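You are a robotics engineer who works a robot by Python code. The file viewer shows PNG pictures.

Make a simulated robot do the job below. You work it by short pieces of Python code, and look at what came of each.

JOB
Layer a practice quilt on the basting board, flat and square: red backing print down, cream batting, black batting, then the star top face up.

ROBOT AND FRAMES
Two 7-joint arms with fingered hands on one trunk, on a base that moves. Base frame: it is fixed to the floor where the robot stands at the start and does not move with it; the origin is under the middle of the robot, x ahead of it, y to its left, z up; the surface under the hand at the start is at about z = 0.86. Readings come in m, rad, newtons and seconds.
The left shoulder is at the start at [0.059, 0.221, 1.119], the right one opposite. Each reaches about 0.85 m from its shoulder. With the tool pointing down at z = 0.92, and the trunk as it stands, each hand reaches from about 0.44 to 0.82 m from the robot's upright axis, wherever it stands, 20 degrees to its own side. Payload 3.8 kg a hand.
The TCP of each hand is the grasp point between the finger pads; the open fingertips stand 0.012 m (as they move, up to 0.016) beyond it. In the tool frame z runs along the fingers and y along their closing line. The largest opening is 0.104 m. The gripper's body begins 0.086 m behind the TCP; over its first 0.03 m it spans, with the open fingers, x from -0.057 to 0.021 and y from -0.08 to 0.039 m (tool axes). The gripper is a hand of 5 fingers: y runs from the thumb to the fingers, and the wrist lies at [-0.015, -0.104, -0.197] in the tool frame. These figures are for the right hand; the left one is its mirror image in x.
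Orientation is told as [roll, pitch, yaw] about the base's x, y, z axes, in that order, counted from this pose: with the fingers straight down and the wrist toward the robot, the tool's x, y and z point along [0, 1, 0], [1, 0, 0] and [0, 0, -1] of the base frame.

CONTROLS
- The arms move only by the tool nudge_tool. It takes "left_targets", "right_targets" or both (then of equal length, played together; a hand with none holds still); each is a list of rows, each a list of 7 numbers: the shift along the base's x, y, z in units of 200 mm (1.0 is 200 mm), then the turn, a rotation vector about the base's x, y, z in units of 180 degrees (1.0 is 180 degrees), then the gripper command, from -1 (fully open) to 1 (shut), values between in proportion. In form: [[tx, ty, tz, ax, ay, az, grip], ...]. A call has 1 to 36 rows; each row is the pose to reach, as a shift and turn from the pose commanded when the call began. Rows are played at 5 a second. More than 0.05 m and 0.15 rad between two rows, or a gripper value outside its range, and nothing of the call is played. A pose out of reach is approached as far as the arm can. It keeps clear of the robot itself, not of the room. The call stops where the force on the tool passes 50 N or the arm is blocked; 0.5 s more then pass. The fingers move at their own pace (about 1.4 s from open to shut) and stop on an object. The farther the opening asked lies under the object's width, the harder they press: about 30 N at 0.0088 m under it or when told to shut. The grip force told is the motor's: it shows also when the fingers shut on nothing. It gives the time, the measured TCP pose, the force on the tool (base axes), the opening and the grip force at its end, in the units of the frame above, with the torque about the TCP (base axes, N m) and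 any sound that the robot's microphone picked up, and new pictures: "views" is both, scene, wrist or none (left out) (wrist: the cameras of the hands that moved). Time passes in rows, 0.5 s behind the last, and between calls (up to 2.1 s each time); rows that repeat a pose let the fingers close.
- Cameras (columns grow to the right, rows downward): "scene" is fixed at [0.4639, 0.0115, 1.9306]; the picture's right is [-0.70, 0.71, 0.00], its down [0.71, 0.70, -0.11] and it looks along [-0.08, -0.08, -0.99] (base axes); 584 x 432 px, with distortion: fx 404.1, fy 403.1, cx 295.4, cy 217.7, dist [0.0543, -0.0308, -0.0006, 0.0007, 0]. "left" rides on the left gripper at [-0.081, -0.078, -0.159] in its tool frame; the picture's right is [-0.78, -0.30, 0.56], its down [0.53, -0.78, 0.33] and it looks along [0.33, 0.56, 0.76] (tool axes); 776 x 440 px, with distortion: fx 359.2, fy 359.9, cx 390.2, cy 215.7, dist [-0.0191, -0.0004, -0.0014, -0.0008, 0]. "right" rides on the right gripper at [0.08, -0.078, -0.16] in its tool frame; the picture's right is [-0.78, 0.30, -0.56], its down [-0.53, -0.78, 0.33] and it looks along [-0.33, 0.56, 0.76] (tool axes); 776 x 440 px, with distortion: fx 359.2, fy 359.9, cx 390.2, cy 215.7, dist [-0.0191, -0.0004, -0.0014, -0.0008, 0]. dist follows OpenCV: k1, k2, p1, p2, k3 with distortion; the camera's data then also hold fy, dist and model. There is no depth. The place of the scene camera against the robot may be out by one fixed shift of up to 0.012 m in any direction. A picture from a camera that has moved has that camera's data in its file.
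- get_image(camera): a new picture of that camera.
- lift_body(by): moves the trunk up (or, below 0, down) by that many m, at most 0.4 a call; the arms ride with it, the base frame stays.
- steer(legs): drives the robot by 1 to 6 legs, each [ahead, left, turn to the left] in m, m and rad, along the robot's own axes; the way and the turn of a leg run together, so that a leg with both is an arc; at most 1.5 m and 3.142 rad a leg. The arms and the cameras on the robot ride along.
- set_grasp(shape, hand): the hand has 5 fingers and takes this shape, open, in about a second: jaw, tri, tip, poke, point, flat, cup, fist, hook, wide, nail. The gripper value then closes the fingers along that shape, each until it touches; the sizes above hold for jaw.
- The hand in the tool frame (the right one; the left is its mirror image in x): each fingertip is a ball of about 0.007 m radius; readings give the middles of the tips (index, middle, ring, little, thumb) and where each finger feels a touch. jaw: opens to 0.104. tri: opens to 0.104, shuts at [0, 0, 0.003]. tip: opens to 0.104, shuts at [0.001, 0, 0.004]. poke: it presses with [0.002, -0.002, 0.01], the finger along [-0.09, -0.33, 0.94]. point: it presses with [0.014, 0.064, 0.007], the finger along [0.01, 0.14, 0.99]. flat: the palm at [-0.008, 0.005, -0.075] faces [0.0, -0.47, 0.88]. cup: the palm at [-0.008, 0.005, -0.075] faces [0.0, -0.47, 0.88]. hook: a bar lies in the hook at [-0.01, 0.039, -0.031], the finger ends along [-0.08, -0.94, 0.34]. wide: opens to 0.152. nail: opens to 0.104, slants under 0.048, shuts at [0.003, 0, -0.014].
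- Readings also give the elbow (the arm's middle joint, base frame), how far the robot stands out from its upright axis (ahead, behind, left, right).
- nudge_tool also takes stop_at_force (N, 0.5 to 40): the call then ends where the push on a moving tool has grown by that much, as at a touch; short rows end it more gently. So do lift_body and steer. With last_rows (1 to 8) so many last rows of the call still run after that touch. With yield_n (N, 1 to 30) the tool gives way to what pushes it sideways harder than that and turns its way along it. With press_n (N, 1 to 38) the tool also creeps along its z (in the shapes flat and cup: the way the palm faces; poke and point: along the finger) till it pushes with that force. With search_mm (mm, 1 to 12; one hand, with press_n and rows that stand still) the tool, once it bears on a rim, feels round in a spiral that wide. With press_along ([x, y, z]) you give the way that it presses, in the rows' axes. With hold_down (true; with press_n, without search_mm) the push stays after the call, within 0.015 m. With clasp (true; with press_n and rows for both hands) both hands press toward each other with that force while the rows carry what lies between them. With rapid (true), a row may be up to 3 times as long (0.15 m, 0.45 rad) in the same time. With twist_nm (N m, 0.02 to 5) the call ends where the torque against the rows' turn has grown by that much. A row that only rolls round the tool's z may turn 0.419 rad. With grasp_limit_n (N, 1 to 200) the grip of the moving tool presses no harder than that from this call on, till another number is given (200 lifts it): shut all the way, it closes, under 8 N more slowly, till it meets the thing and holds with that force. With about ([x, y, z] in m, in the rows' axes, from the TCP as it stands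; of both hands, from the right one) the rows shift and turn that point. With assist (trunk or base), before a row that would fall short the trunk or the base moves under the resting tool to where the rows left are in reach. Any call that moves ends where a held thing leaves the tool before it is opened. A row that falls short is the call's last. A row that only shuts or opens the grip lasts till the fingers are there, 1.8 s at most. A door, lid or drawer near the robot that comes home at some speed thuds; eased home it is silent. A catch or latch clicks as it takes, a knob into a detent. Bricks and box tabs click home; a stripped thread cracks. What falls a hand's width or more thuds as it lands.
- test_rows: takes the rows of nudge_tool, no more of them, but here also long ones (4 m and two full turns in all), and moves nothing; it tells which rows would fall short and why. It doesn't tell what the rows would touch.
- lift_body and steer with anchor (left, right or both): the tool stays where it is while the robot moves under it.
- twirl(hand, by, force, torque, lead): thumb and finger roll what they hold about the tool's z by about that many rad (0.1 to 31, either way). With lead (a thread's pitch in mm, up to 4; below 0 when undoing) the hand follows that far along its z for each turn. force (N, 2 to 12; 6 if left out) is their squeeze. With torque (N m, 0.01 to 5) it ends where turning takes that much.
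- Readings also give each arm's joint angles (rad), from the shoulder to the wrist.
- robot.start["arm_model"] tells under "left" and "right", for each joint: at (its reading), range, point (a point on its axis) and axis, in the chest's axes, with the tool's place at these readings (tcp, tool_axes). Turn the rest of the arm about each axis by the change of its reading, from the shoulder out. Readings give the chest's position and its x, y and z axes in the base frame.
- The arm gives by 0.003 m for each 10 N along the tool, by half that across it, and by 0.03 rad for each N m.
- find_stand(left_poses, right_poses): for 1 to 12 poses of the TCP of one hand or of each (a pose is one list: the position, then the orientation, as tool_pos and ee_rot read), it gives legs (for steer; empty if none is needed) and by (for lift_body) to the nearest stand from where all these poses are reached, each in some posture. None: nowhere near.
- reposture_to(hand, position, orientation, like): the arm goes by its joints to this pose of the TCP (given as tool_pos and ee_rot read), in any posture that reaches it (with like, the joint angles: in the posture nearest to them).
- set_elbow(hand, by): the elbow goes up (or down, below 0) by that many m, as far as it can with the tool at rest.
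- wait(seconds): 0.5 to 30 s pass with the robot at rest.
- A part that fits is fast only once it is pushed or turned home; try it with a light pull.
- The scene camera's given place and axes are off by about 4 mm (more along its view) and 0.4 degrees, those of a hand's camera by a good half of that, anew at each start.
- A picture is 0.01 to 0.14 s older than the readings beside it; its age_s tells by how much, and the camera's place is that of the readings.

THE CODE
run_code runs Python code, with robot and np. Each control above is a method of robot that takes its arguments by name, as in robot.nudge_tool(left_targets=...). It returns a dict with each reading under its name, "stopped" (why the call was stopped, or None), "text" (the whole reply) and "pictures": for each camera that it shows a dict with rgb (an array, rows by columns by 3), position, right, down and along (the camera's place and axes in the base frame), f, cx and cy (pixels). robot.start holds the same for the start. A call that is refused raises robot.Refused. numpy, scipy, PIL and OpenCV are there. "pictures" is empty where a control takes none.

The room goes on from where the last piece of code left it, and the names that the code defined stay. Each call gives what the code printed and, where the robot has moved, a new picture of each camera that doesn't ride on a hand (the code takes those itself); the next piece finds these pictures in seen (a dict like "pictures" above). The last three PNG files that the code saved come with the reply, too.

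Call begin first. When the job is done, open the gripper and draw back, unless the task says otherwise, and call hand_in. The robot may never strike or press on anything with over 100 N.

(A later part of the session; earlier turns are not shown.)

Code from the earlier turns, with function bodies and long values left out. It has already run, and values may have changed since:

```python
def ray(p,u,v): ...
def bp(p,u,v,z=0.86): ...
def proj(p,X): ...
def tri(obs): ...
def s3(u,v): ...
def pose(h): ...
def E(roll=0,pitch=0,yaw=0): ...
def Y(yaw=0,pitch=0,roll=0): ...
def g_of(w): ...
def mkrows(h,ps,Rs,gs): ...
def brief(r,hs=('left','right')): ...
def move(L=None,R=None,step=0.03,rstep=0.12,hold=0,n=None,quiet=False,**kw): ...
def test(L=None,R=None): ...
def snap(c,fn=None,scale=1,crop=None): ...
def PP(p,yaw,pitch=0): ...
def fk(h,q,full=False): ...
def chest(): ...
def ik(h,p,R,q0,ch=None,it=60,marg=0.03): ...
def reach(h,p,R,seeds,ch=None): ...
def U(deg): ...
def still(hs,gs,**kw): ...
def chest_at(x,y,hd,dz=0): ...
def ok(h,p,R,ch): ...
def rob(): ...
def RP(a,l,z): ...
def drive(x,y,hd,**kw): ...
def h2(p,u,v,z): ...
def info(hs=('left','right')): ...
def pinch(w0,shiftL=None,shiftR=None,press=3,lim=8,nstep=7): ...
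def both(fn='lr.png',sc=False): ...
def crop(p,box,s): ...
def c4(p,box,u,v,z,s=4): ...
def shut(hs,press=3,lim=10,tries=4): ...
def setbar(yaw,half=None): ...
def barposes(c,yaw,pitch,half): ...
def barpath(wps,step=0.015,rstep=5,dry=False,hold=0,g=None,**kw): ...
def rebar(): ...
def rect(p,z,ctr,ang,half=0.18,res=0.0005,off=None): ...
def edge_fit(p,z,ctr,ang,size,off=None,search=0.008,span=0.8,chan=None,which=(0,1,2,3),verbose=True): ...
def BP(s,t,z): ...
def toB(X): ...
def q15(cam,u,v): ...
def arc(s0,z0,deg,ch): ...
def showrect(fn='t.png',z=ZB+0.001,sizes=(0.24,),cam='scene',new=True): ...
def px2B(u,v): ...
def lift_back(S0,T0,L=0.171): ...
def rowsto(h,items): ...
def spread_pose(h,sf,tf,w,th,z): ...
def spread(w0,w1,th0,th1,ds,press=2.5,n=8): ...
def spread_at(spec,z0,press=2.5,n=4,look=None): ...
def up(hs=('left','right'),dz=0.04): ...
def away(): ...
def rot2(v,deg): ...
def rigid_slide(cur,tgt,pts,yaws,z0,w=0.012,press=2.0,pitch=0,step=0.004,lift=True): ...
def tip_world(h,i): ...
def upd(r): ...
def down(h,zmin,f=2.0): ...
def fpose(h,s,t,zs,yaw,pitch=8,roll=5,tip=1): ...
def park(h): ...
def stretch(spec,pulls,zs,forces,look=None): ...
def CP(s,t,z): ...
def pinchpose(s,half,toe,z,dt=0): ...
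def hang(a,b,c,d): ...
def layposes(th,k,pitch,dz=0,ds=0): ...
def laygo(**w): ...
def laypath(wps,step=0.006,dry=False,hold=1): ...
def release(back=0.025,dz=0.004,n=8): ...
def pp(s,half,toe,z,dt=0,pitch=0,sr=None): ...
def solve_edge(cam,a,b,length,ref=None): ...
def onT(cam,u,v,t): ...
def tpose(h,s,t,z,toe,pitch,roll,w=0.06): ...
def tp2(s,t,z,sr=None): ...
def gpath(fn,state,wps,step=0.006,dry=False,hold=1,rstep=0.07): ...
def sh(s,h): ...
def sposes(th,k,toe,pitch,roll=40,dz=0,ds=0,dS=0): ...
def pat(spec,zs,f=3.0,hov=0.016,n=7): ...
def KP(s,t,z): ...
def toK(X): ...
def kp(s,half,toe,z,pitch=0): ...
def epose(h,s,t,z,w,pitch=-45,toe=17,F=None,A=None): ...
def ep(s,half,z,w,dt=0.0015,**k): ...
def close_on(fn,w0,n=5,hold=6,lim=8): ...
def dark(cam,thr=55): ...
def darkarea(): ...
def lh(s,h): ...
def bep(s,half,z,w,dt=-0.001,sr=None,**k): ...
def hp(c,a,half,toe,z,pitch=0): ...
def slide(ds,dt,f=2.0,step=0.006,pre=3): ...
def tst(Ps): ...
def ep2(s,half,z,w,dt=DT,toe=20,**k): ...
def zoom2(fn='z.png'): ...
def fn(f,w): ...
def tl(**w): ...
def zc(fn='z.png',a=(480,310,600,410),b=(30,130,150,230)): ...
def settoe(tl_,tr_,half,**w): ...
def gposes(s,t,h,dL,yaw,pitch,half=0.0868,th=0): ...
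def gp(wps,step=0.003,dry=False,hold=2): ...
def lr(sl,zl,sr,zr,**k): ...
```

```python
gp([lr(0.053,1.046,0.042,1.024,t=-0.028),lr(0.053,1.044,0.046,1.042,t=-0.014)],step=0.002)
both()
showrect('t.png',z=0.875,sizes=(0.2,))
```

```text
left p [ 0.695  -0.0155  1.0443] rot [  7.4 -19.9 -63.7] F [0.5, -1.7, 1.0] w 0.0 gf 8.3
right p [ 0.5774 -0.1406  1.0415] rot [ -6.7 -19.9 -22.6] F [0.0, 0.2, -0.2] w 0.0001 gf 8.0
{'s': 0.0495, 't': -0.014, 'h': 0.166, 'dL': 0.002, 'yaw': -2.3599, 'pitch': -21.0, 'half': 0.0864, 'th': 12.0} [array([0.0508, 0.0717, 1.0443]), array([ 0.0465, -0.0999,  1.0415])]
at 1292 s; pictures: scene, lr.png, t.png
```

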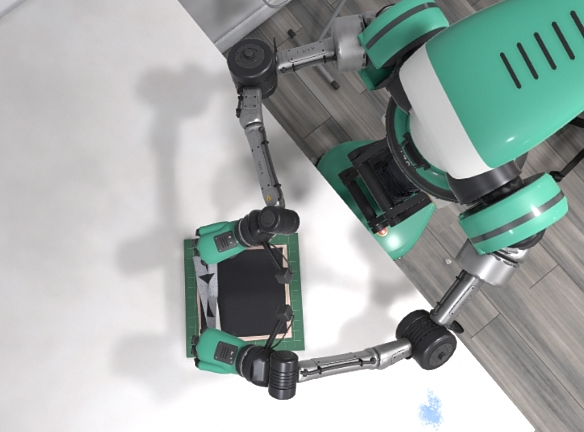

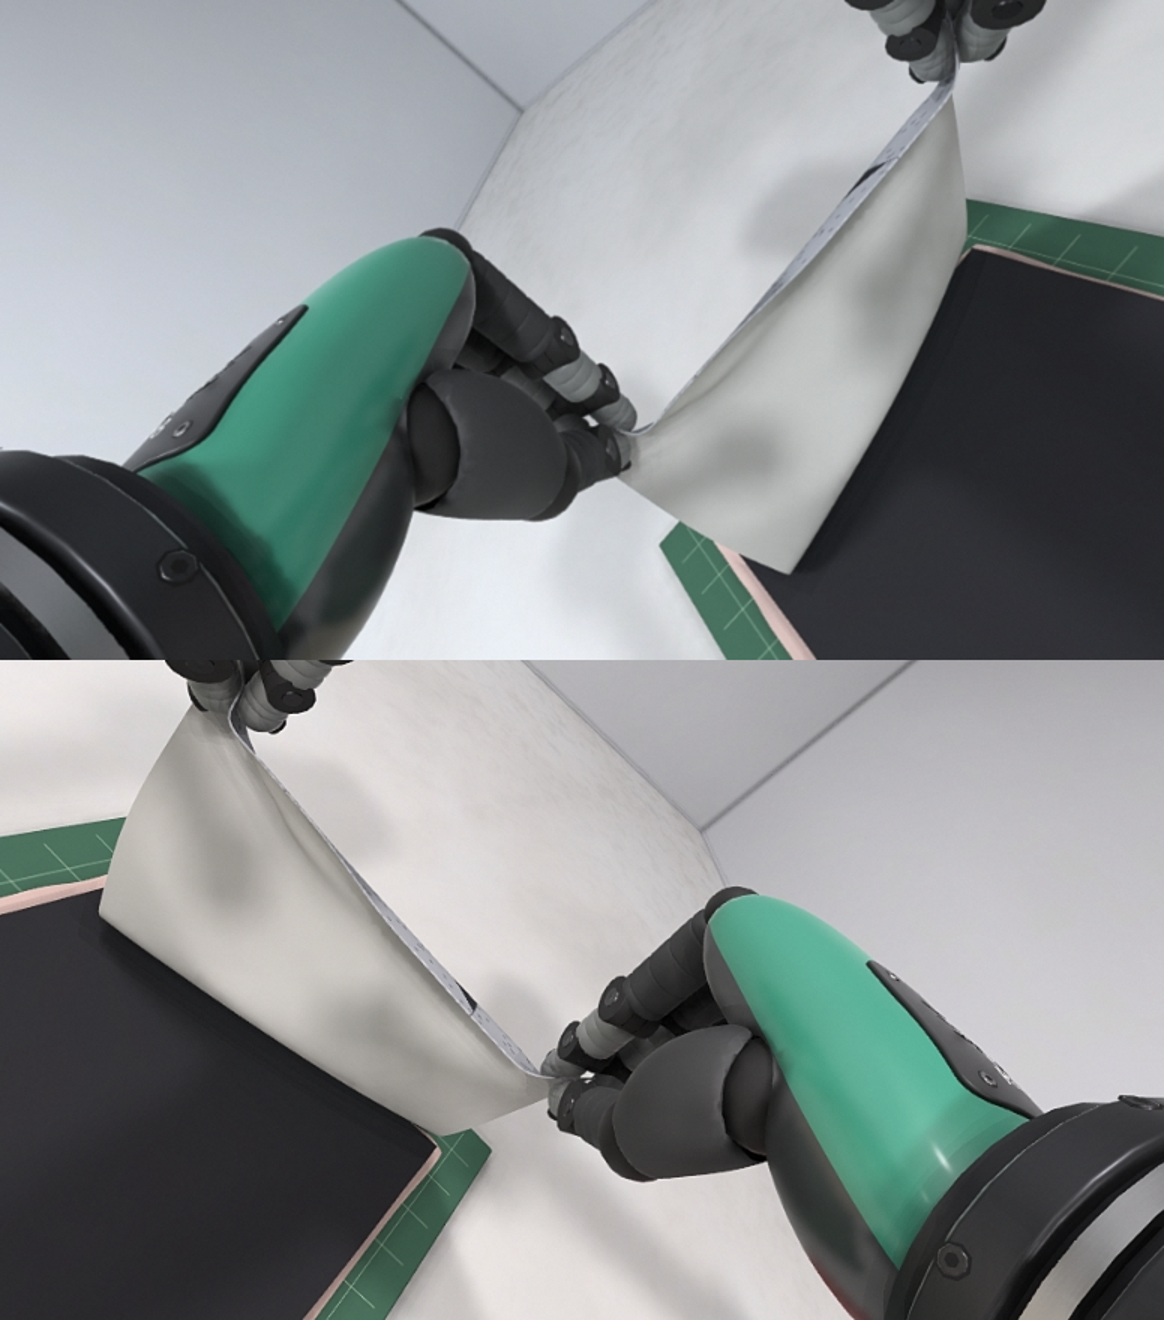

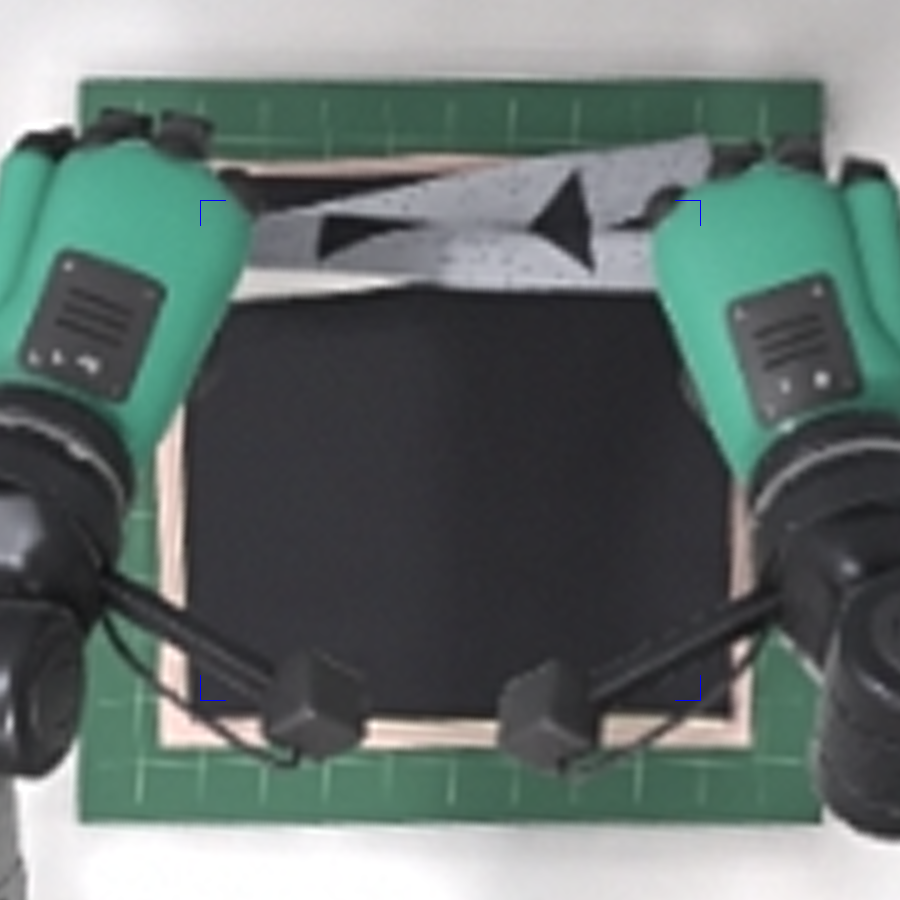

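```python
upd(robot.wait(seconds=6))
gp([lr(0.075,1.052,0.072,1.040,t=-0.016,th=5),lr(0.100,1.072,0.090,1.040,t=-0.026,th=0)],step=0.002)
both();zc('z.png',a=(500,320,620,420),b=(0,150,120,250))
```

```text
left p [ 0.725  -0.0603  1.0721] rot [ 16.6 -16.  -67.3] F [-1.0, -0.3, -0.8] w 0.0 gf 7.5
right p [ 0.6025 -0.1778  1.0403] rot [  3.2 -22.9 -27.6] F [1.3, 0.2, -0.1] w 0.0001 gf 8.2
{'s': 0.095, 't': -0.026, 'h': 0.179, 'dL': 0.032, 'yaw': -3.3723, 'pitch': -21.0, 'half': 0.0864, 'th': 0.0} [array([0.1031, 0.0583, 1.0721]), array([ 0.09  , -0.1109,  1.0403])]
at 1305 s; pictures: scene, lr.png, z.png
```

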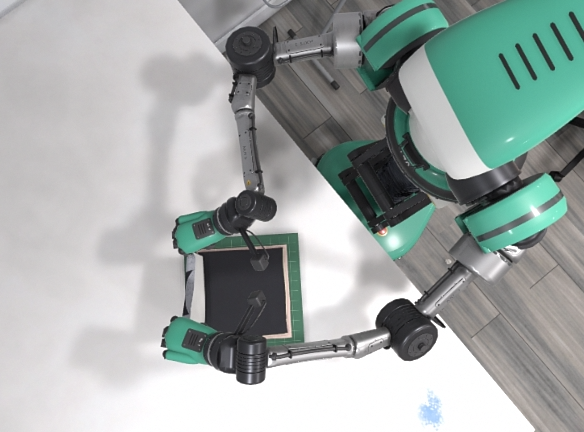

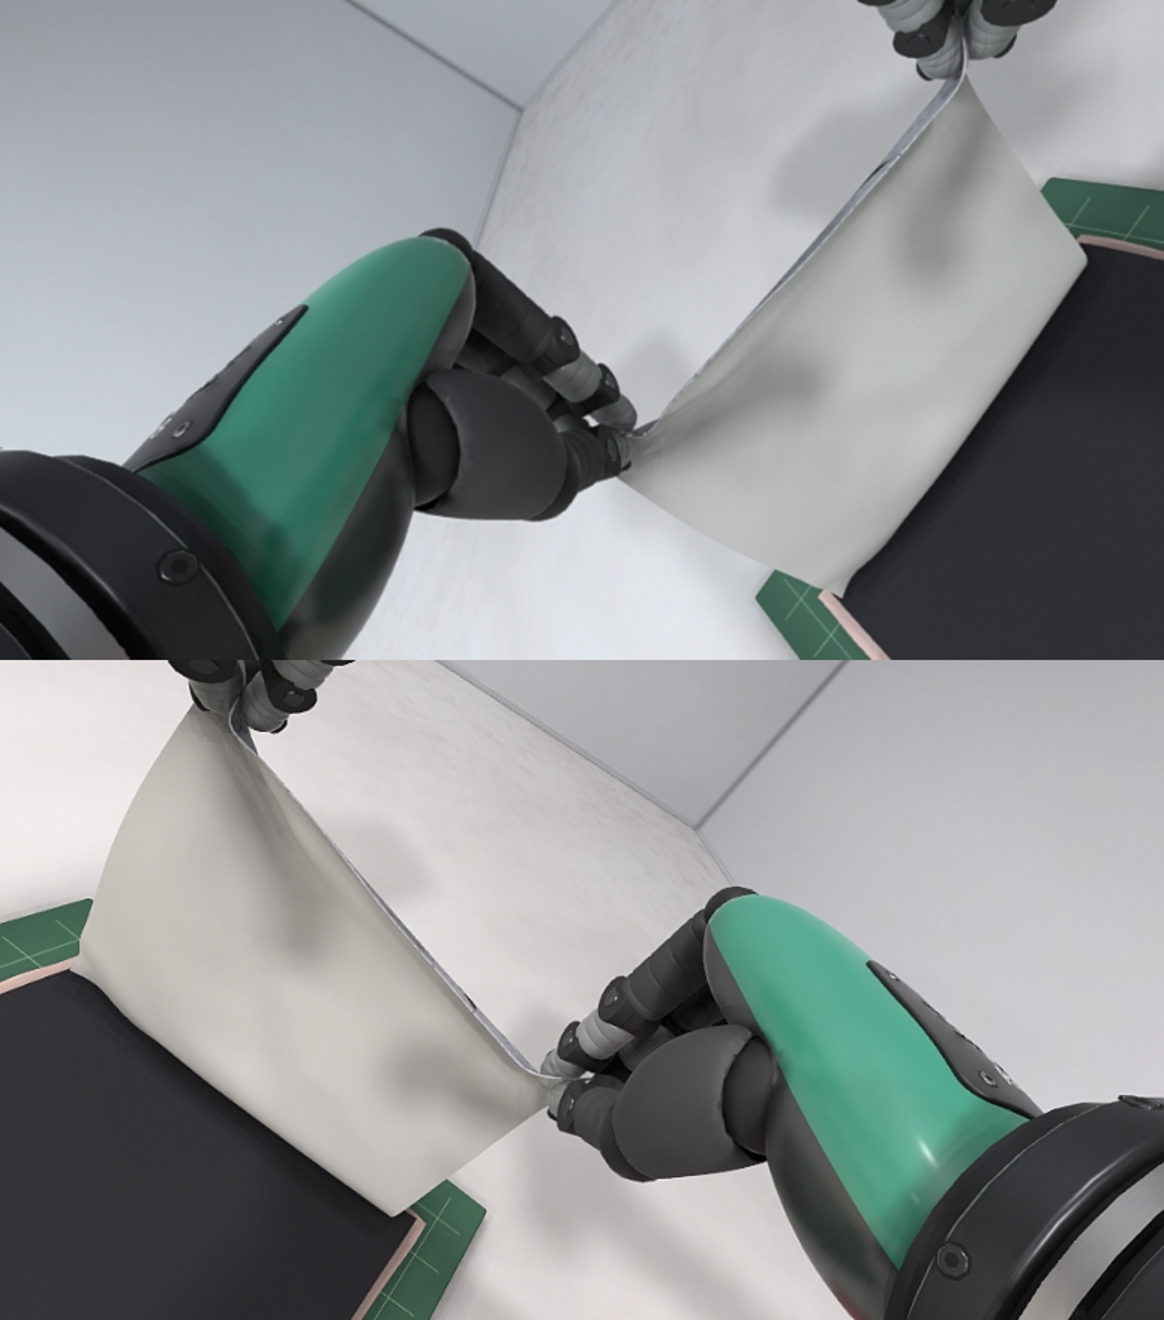

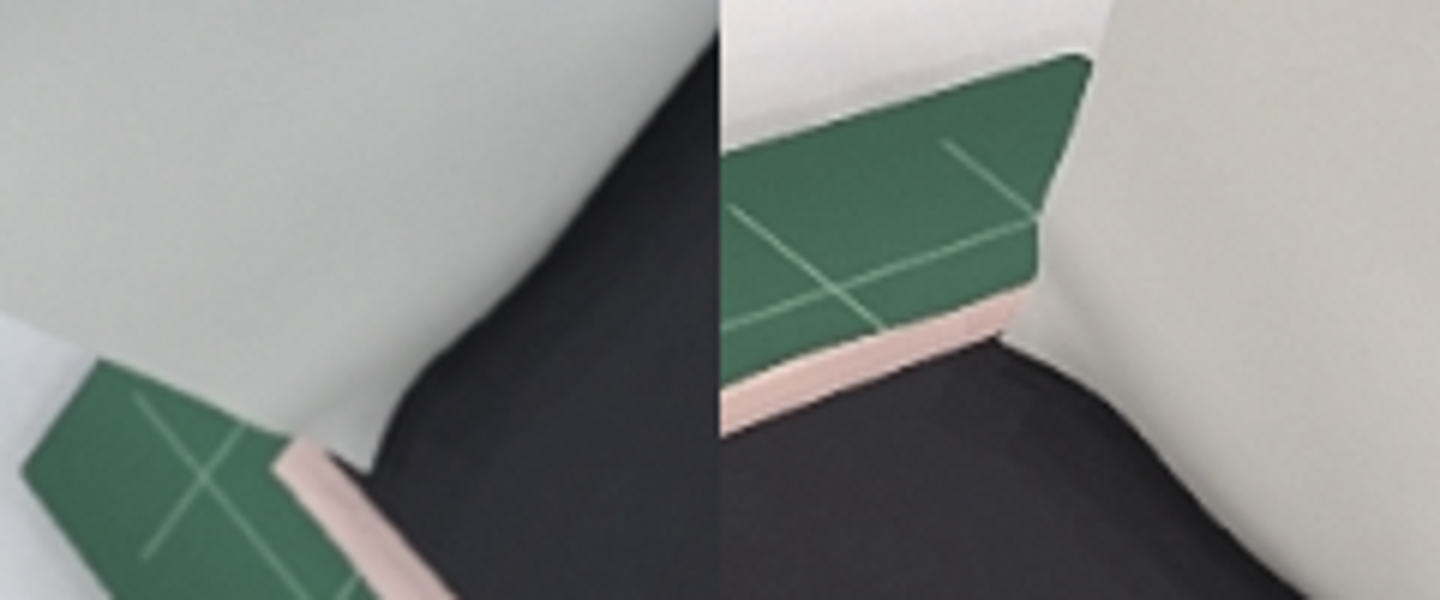

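```python
gp([lr(0.098,1.084,0.100,1.054,t=-0.028),lr(0.143,1.084,0.118,1.055,t=-0.030,pitch=-24)],step=0.0025)
upd(robot.wait(seconds=1))
both();zc('z.png',a=(530,340,650,440),b=(0,170,120,270))
```

```text
left p [ 0.7518 -0.0884  1.0848] rot [ 17.5 -19.5 -73. ] F [-0.5, -0.8, 0.5] w 0.0 gf 8.1
right p [ 0.6216 -0.1991  1.0553] rot [  1.  -25.8 -32.5] F [0.7, 1.2, 0.0] w 0.0001 gf 7.8
{'s': 0.1305, 't': -0.03, 'h': 0.1925, 'dL': 0.029, 'yaw': -8.4565, 'pitch': -24.0, 'half': 0.0864, 'th': 0.0} [array([0.1418, 0.0552, 1.0848]), array([ 0.1185, -0.1141,  1.0553])]
at 1312 s; pictures: scene, lr.png, z.png
```

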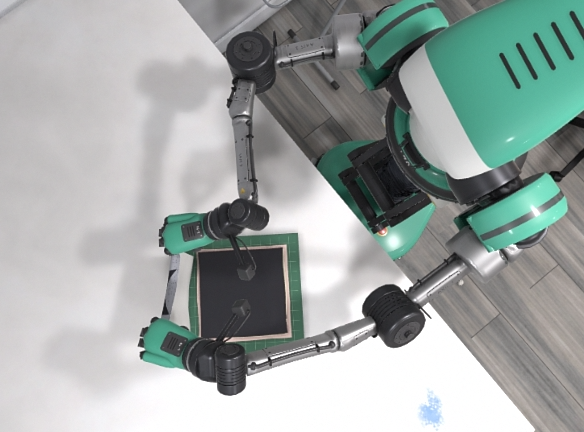

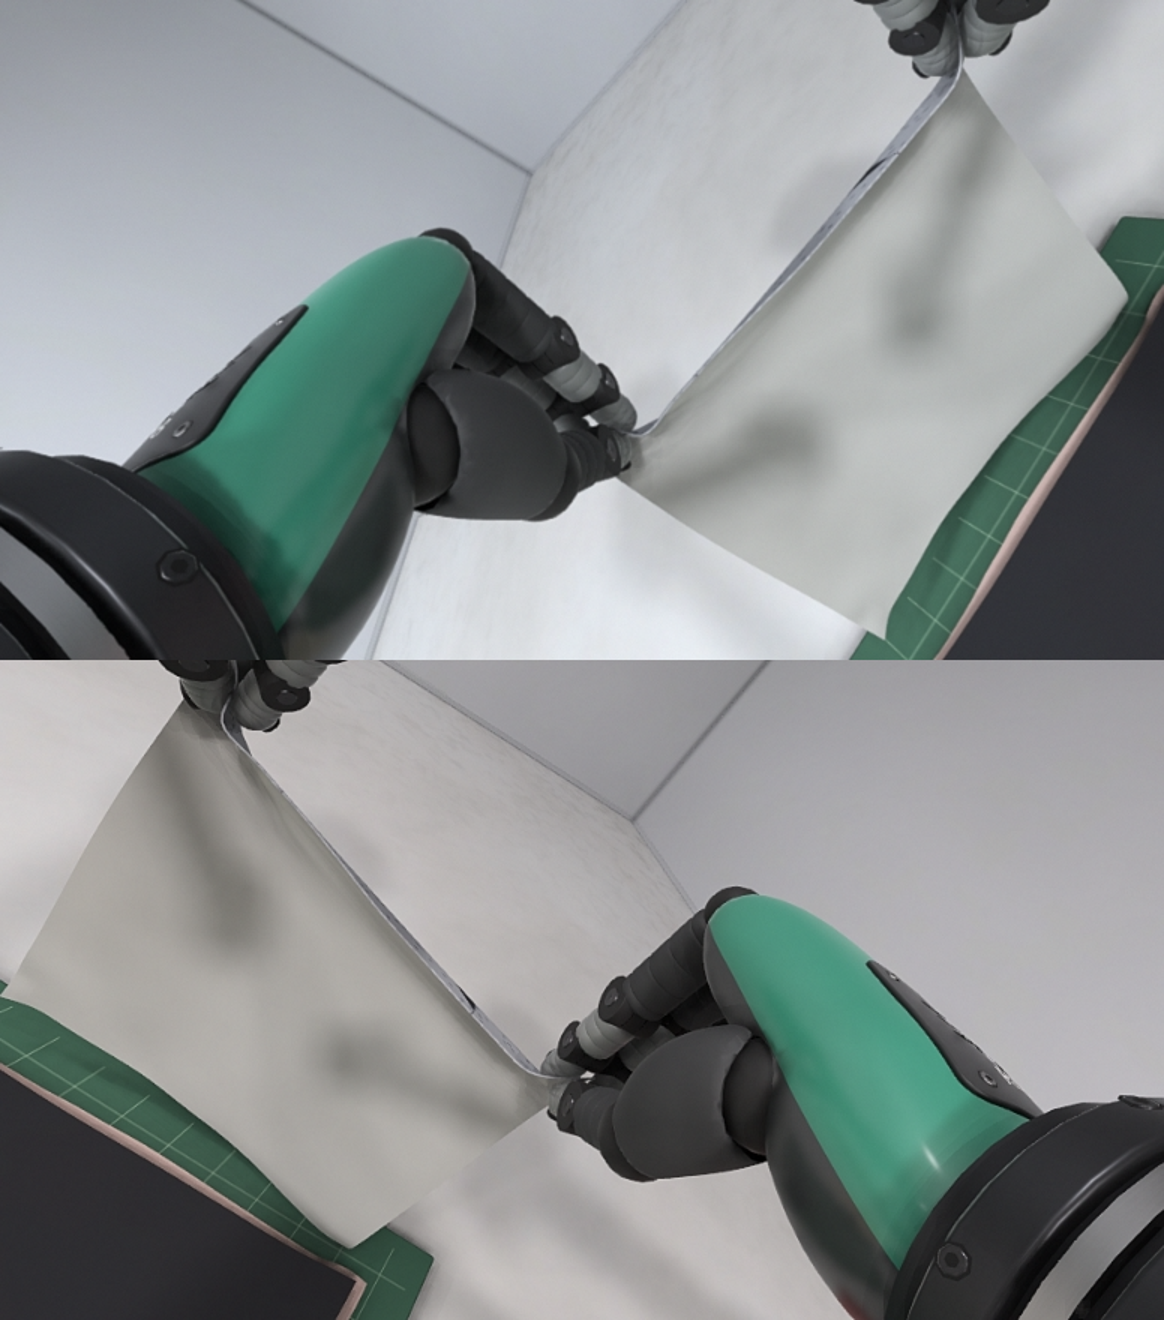

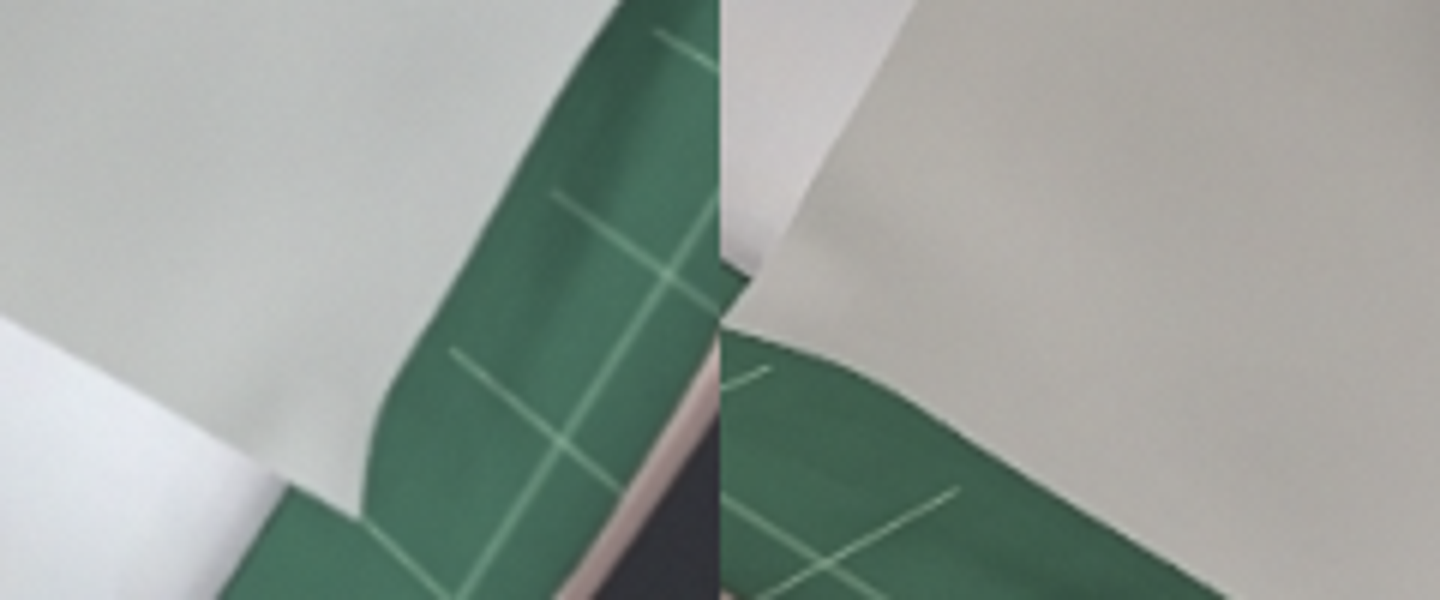

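```python
gp([lr(0.140,1.068,0.112,1.040,t=-0.030),lr(0.115,1.0665,0.098,1.040,pitch=-22)],step=0.002)
gp([lr(0.092,1.0645,0.082,1.039),lr(0.078,1.0605,0.070,1.037,th=6)],step=0.0015)
both();zc('z.png',a=(490,310,610,410),b=(10,140,130,240))
```

```text
left p [ 0.7323 -0.0704  1.0655] rot [ 16.  -17.9 -70. ] F [0.1, 0.4, -1.2] w 0.0 gf 7.9
right p [ 0.6055 -0.1869  1.0408] rot [  1.1 -23.5 -29.6] F [1.4, 0.7, -0.2] w 0.0001 gf 8.3
{'s': 0.1065, 't': -0.03, 'h': 0.1763, 'dL': 0.0265, 'yaw': -5.7392, 'pitch': -22.0, 'half': 0.0864, 'th': 0.0} [array([0.1152, 0.0556, 1.0655]), array([ 0.0983, -0.1157,  1.0408])]
left p [ 0.7026 -0.0442  1.0601] rot [ 14.8 -17.9 -65.6] F [-0.5, -0.1, -0.2] w 0.0 gf 7.9
right p [ 0.5855 -0.1676  1.0375] rot [ -0.1 -23.2 -25. ] F [0.3, 0.0, -0.7] w 0.0001 gf 8.1
{'s': 0.074, 't': -0.03, 'h': 0.1718, 'dL': 0.0235, 'yaw': -2.6973, 'pitch': -22.0, 'half': 0.0864, 'th': 6.0} [array([0.0756, 0.0554, 1.0601]), array([ 0.0705, -0.1147,  1.0375])]
at 1323 s; pictures: scene, lr.png, z.png
```

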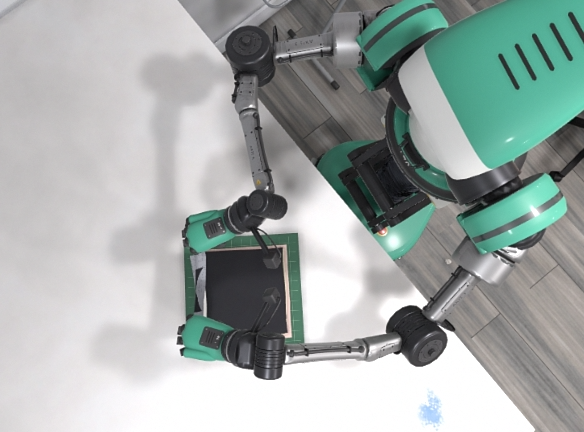

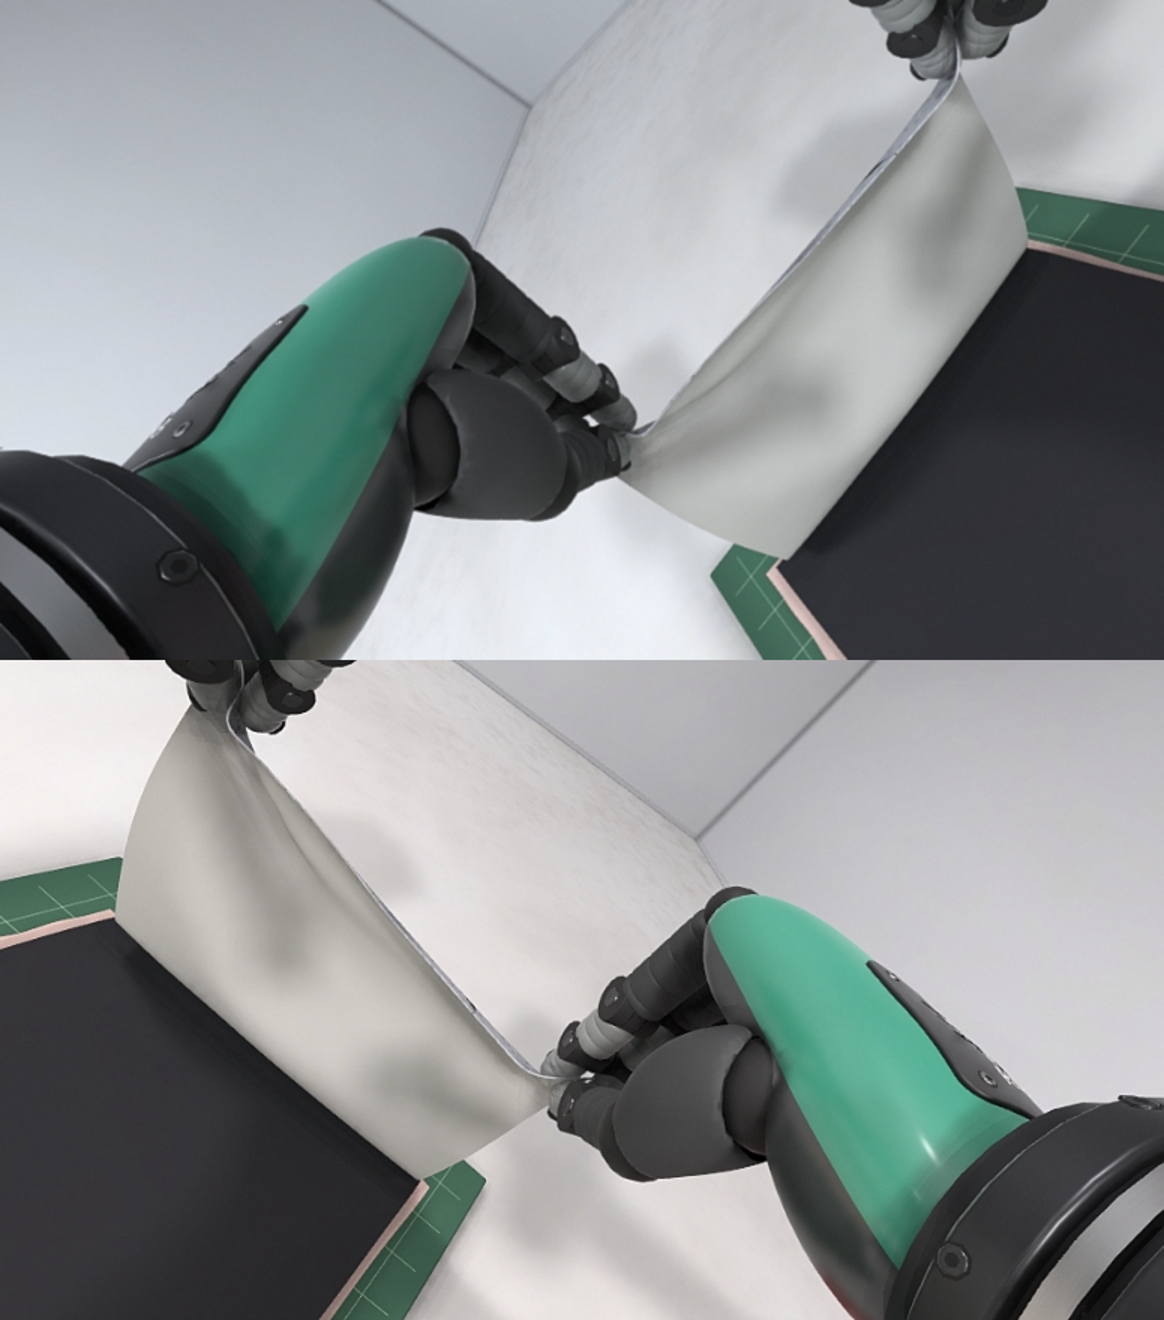

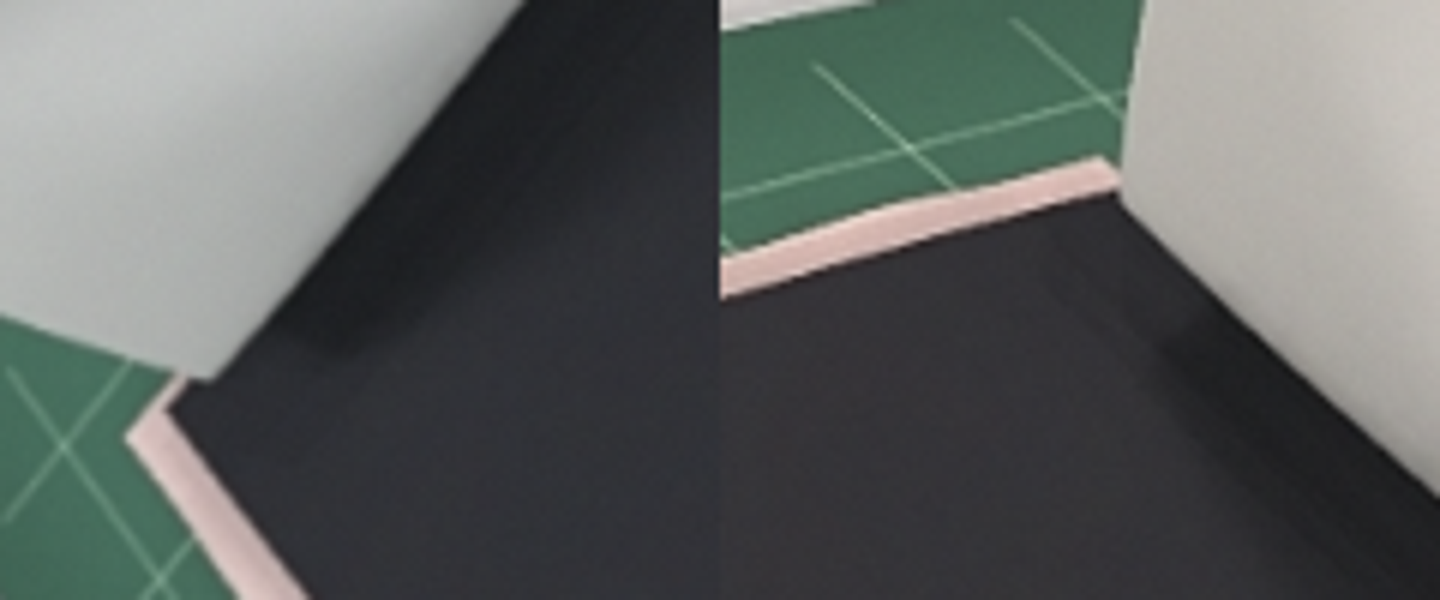

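```python
gp([lr(0.068,1.048,0.062,1.036,t=-0.019),lr(0.050,1.032,0.046,1.026,t=-0.011,th=12)],step=0.002)
both()
showrect('t.png',z=0.875,sizes=(0.2,))
```

```text
left p [ 0.6968 -0.0128  1.0317] rot [  9.1 -20.2 -62.5] F [-0.7, -0.6, 0.0] w 0.0 gf 8.2
right p [ 0.5799 -0.14    1.0257] rot [ -5.9 -21.3 -22.3] F [-0.2, 0.2, 0.0] w 0.0001 gf 7.4
{'s': 0.048, 't': -0.011, 'h': 0.152, 'dL': 0.006, 'yaw': -1.3483, 'pitch': -22.0, 'half': 0.0864, 'th': 12.0} [array([0.0504, 0.0749, 1.0317]), array([ 0.048 , -0.0978,  1.0257])]
at 1328 s; pictures: scene, lr.png, t.png
```

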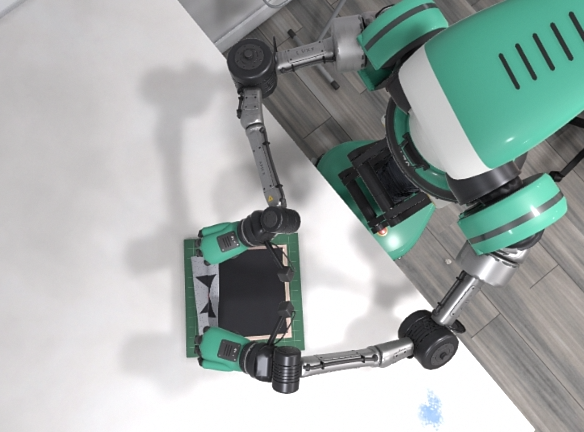

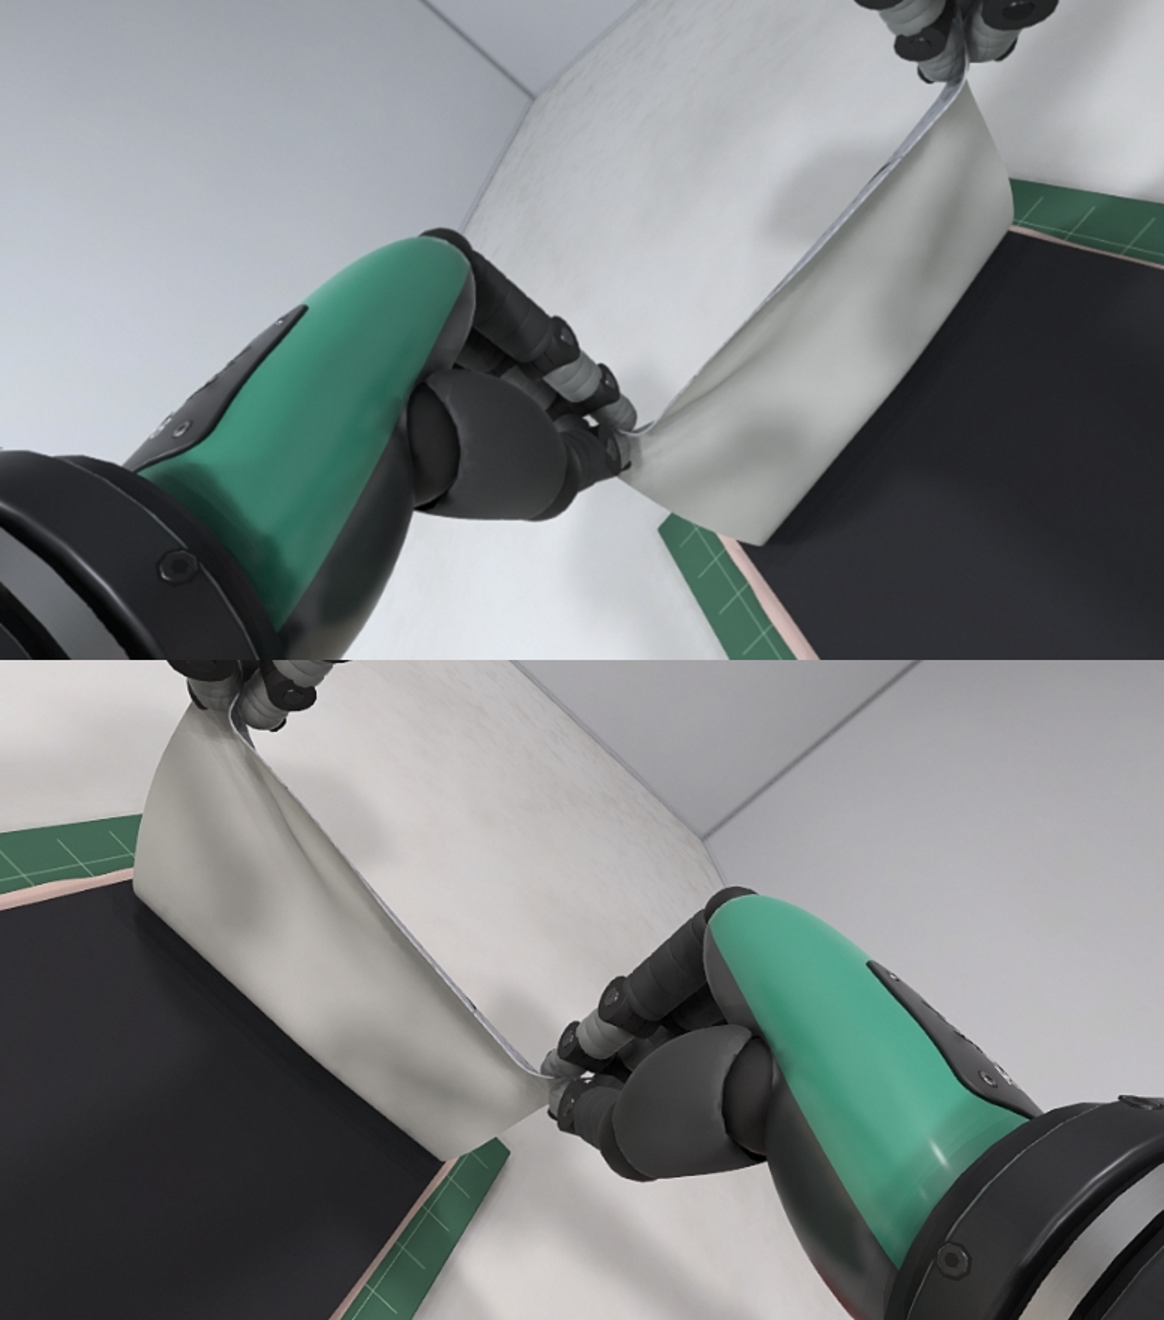

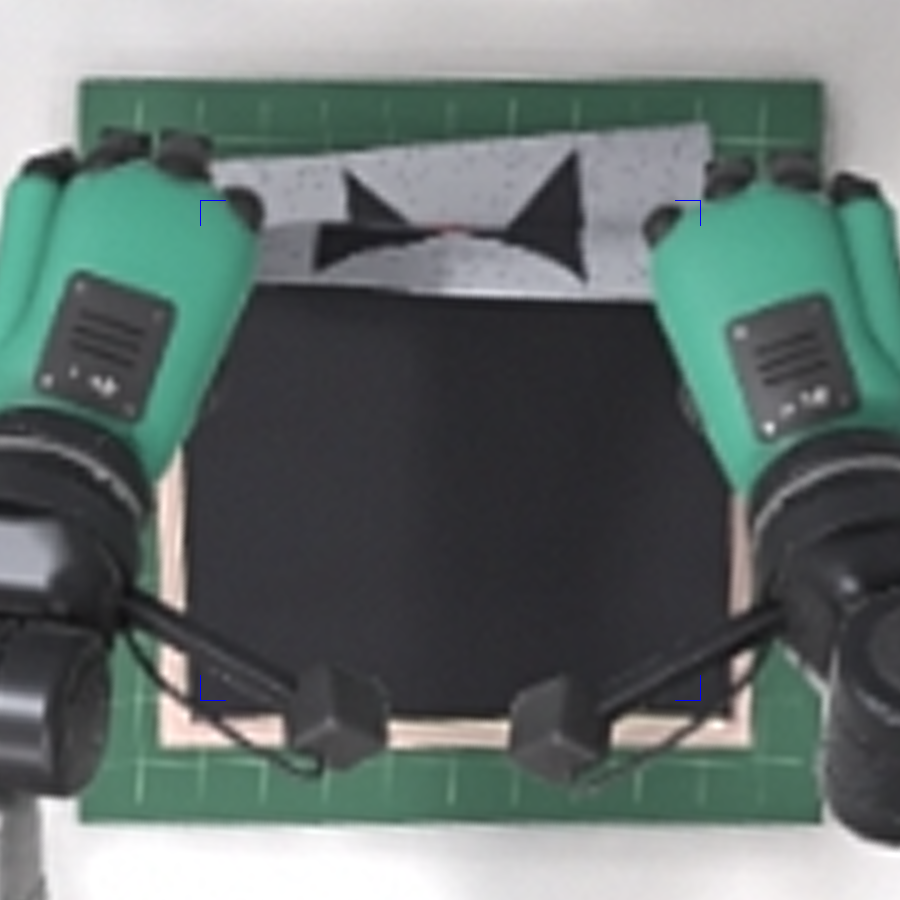

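```python
gp([lr(0.020,1.024,0.014,1.024,t=-0.004,th=22)],step=0.002)
showrect('t.png',z=0.875,sizes=(0.2,))
```

```text
left p [0.6789 0.0129 1.0241] rot [  6.9 -20.9 -62.8] F [-0.6, -0.7, 0.6] w 0.0 gf 8.1
right p [ 0.5591 -0.1122  1.0234] rot [ -7.9 -21.  -22. ] F [0.7, 0.5, 0.9] w 0.0001 gf 8.0
{'s': 0.017, 't': -0.004, 'h': 0.147, 'dL': 0.0, 'yaw': -2.0226, 'pitch': -22.0, 'half': 0.0864, 'th': 22.0} [array([0.0199, 0.0822, 1.0241]), array([ 0.0139, -0.0909,  1.0234])]
at 1332 s; pictures: scene, t.png
```

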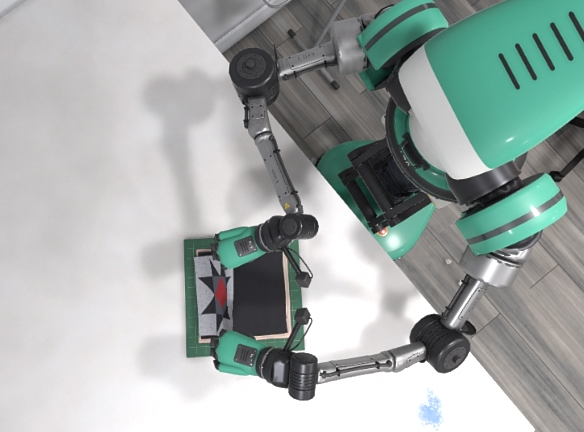

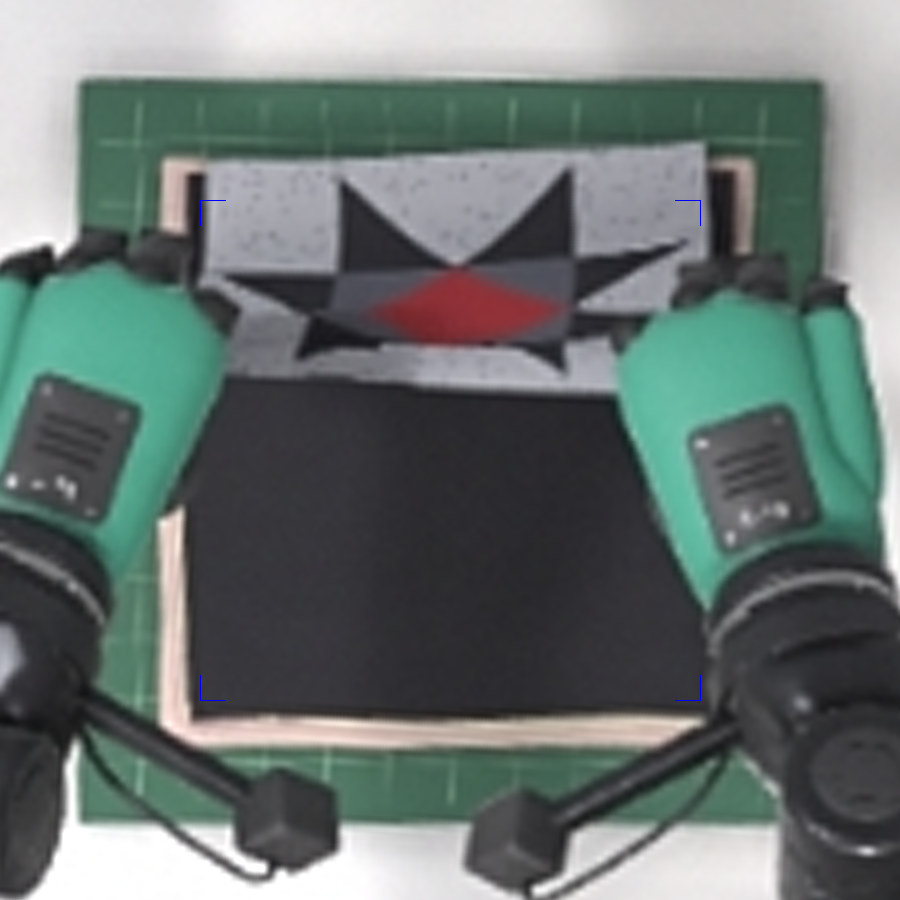

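```python
gp([lr(-0.004,1.024,-0.003,1.023,t=-0.004,th=30,pitch=-24)],step=0.002)
showrect('t.png',z=0.877,sizes=(0.2,))
```

```text
left p [0.6617 0.0293 1.0248] rot [  8.1 -22.6 -61.3] F [-0.5, -0.6, 0.6] w 0.0 gf 7.9
right p [ 0.5466 -0.0997  1.0236] rot [ -8.5 -22.3 -19.8] F [1.3, 0.6, 0.4] w 0.0001 gf 7.9
{'s': -0.0035, 't': -0.004, 'h': 0.1465, 'dL': 0.001, 'yaw': 0.337, 'pitch': -24.0, 'half': 0.0864, 'th': 30.0} [array([-0.0038,  0.0829,  1.0248]), array([-0.0037, -0.0899,  1.0236])]
at 1336 s; pictures: scene, t.png
```

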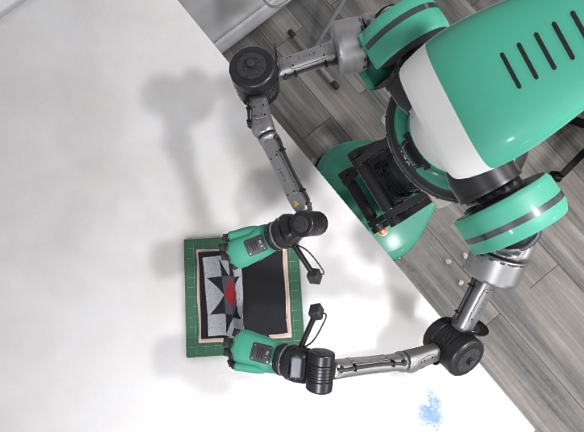

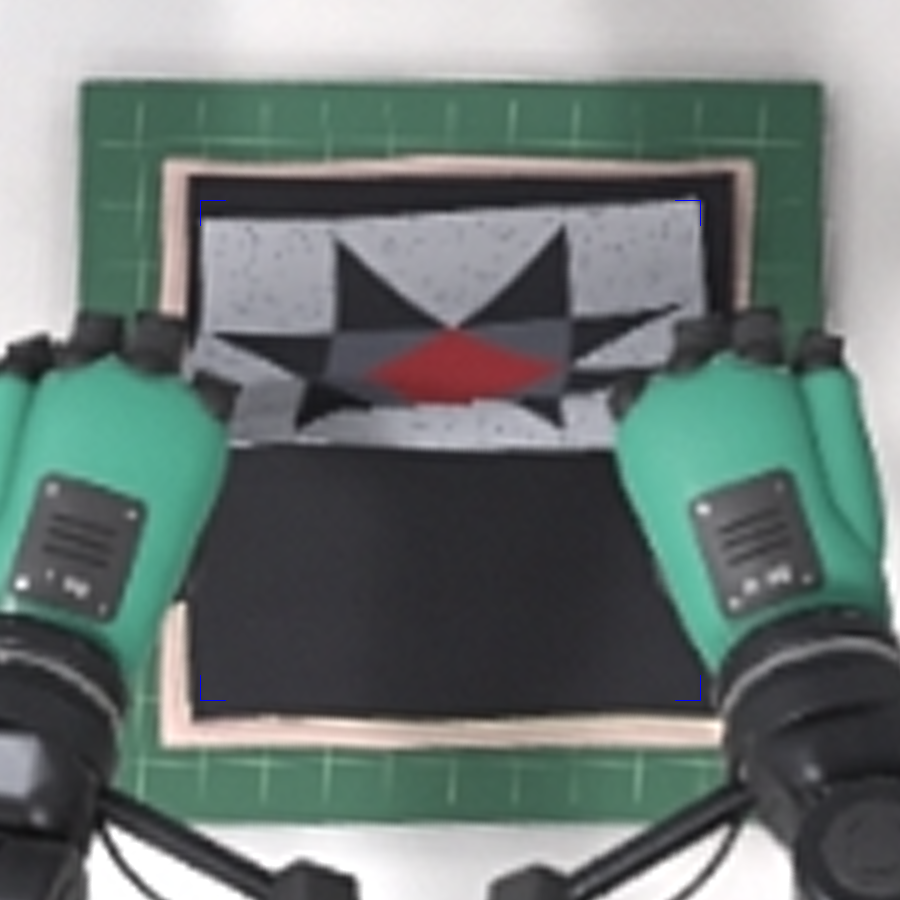

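```python
gp([lr(0.030,1.040,0.035,1.040,th=20),lr(0.060,1.054,0.068,1.054,th=8),lr(0.078,1.070,0.088,1.068,th=0),lr(0.085,1.090,0.092,1.082)],step=0.004)
gp([dict(s=0.135,t=-0.024,h=0.212,dL=0.024,yaw=-3,pitch=-25)],step=0.003,hold=4)
upd(robot.wait(seconds=1.0))
gp([lr(0.141,1.086,0.132,1.061),lr(0.141,1.084,0.124,1.057),lr(0.143,1.084,0.118,1.054,t=-0.030,pitch=-24)],step=0.002)
both()
```

```text
left p [ 0.7282 -0.0302  1.0875] rot [ 10.5 -22.1 -59.9] F [-0.2, 0.2, 0.7] w 0.0 gf 7.8
right p [ 0.6183 -0.1627  1.0809] rot [ -5.8 -23.1 -18.9] F [-0.2, 0.4, -0.9] w 0.0001 gf 7.7
{'s': 0.0885, 't': -0.004, 'h': 0.209, 'dL': 0.008, 'yaw': 2.3599, 'pitch': -24.0, 'half': 0.0864, 'th': 0.0} [array([0.0854, 0.0829, 1.0875]), array([ 0.0917, -0.0891,  1.0809])]
left p [ 0.7525 -0.0822  1.1026] rot [ 16.3 -21.  -67.9] F [-0.3, -0.3, -0.1] w 0.0 gf 7.9
right p [ 0.6331 -0.2049  1.0776] rot [ -1.  -26.3 -26.2] F [-0.5, 0.3, 0.3] w 0.0001 gf 7.8
{'s': 0.135, 't': -0.024, 'h': 0.212, 'dL': 0.024, 'yaw': -3.0, 'pitch': -25.0, 'half': 0.0864, 'th': 0.0} [array([0.1382, 0.0603, 1.1026]), array([ 0.1309, -0.1107,  1.0776])]
left p [ 0.7513 -0.0909  1.0836] rot [ 17.6 -19.1 -73.3] F [-0.5, -0.9, -0.3] w 0.0 gf 8.0
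right p [ 0.6221 -0.1992  1.0545] rot [  1.3 -26.  -32.5] F [0.3, -0.5, -0.5] w 0.0001 gf 8.0
{'s': 0.1305, 't': -0.03, 'h': 0.192, 'dL': 0.03, 'yaw': -8.4565, 'pitch': -24.0, 'half': 0.0864, 'th': 0.0} [array([0.1431, 0.053 , 1.0836]), array([ 0.1189, -0.1138,  1.0545])]
at 1353 s; pictures: scene, lr.png
```

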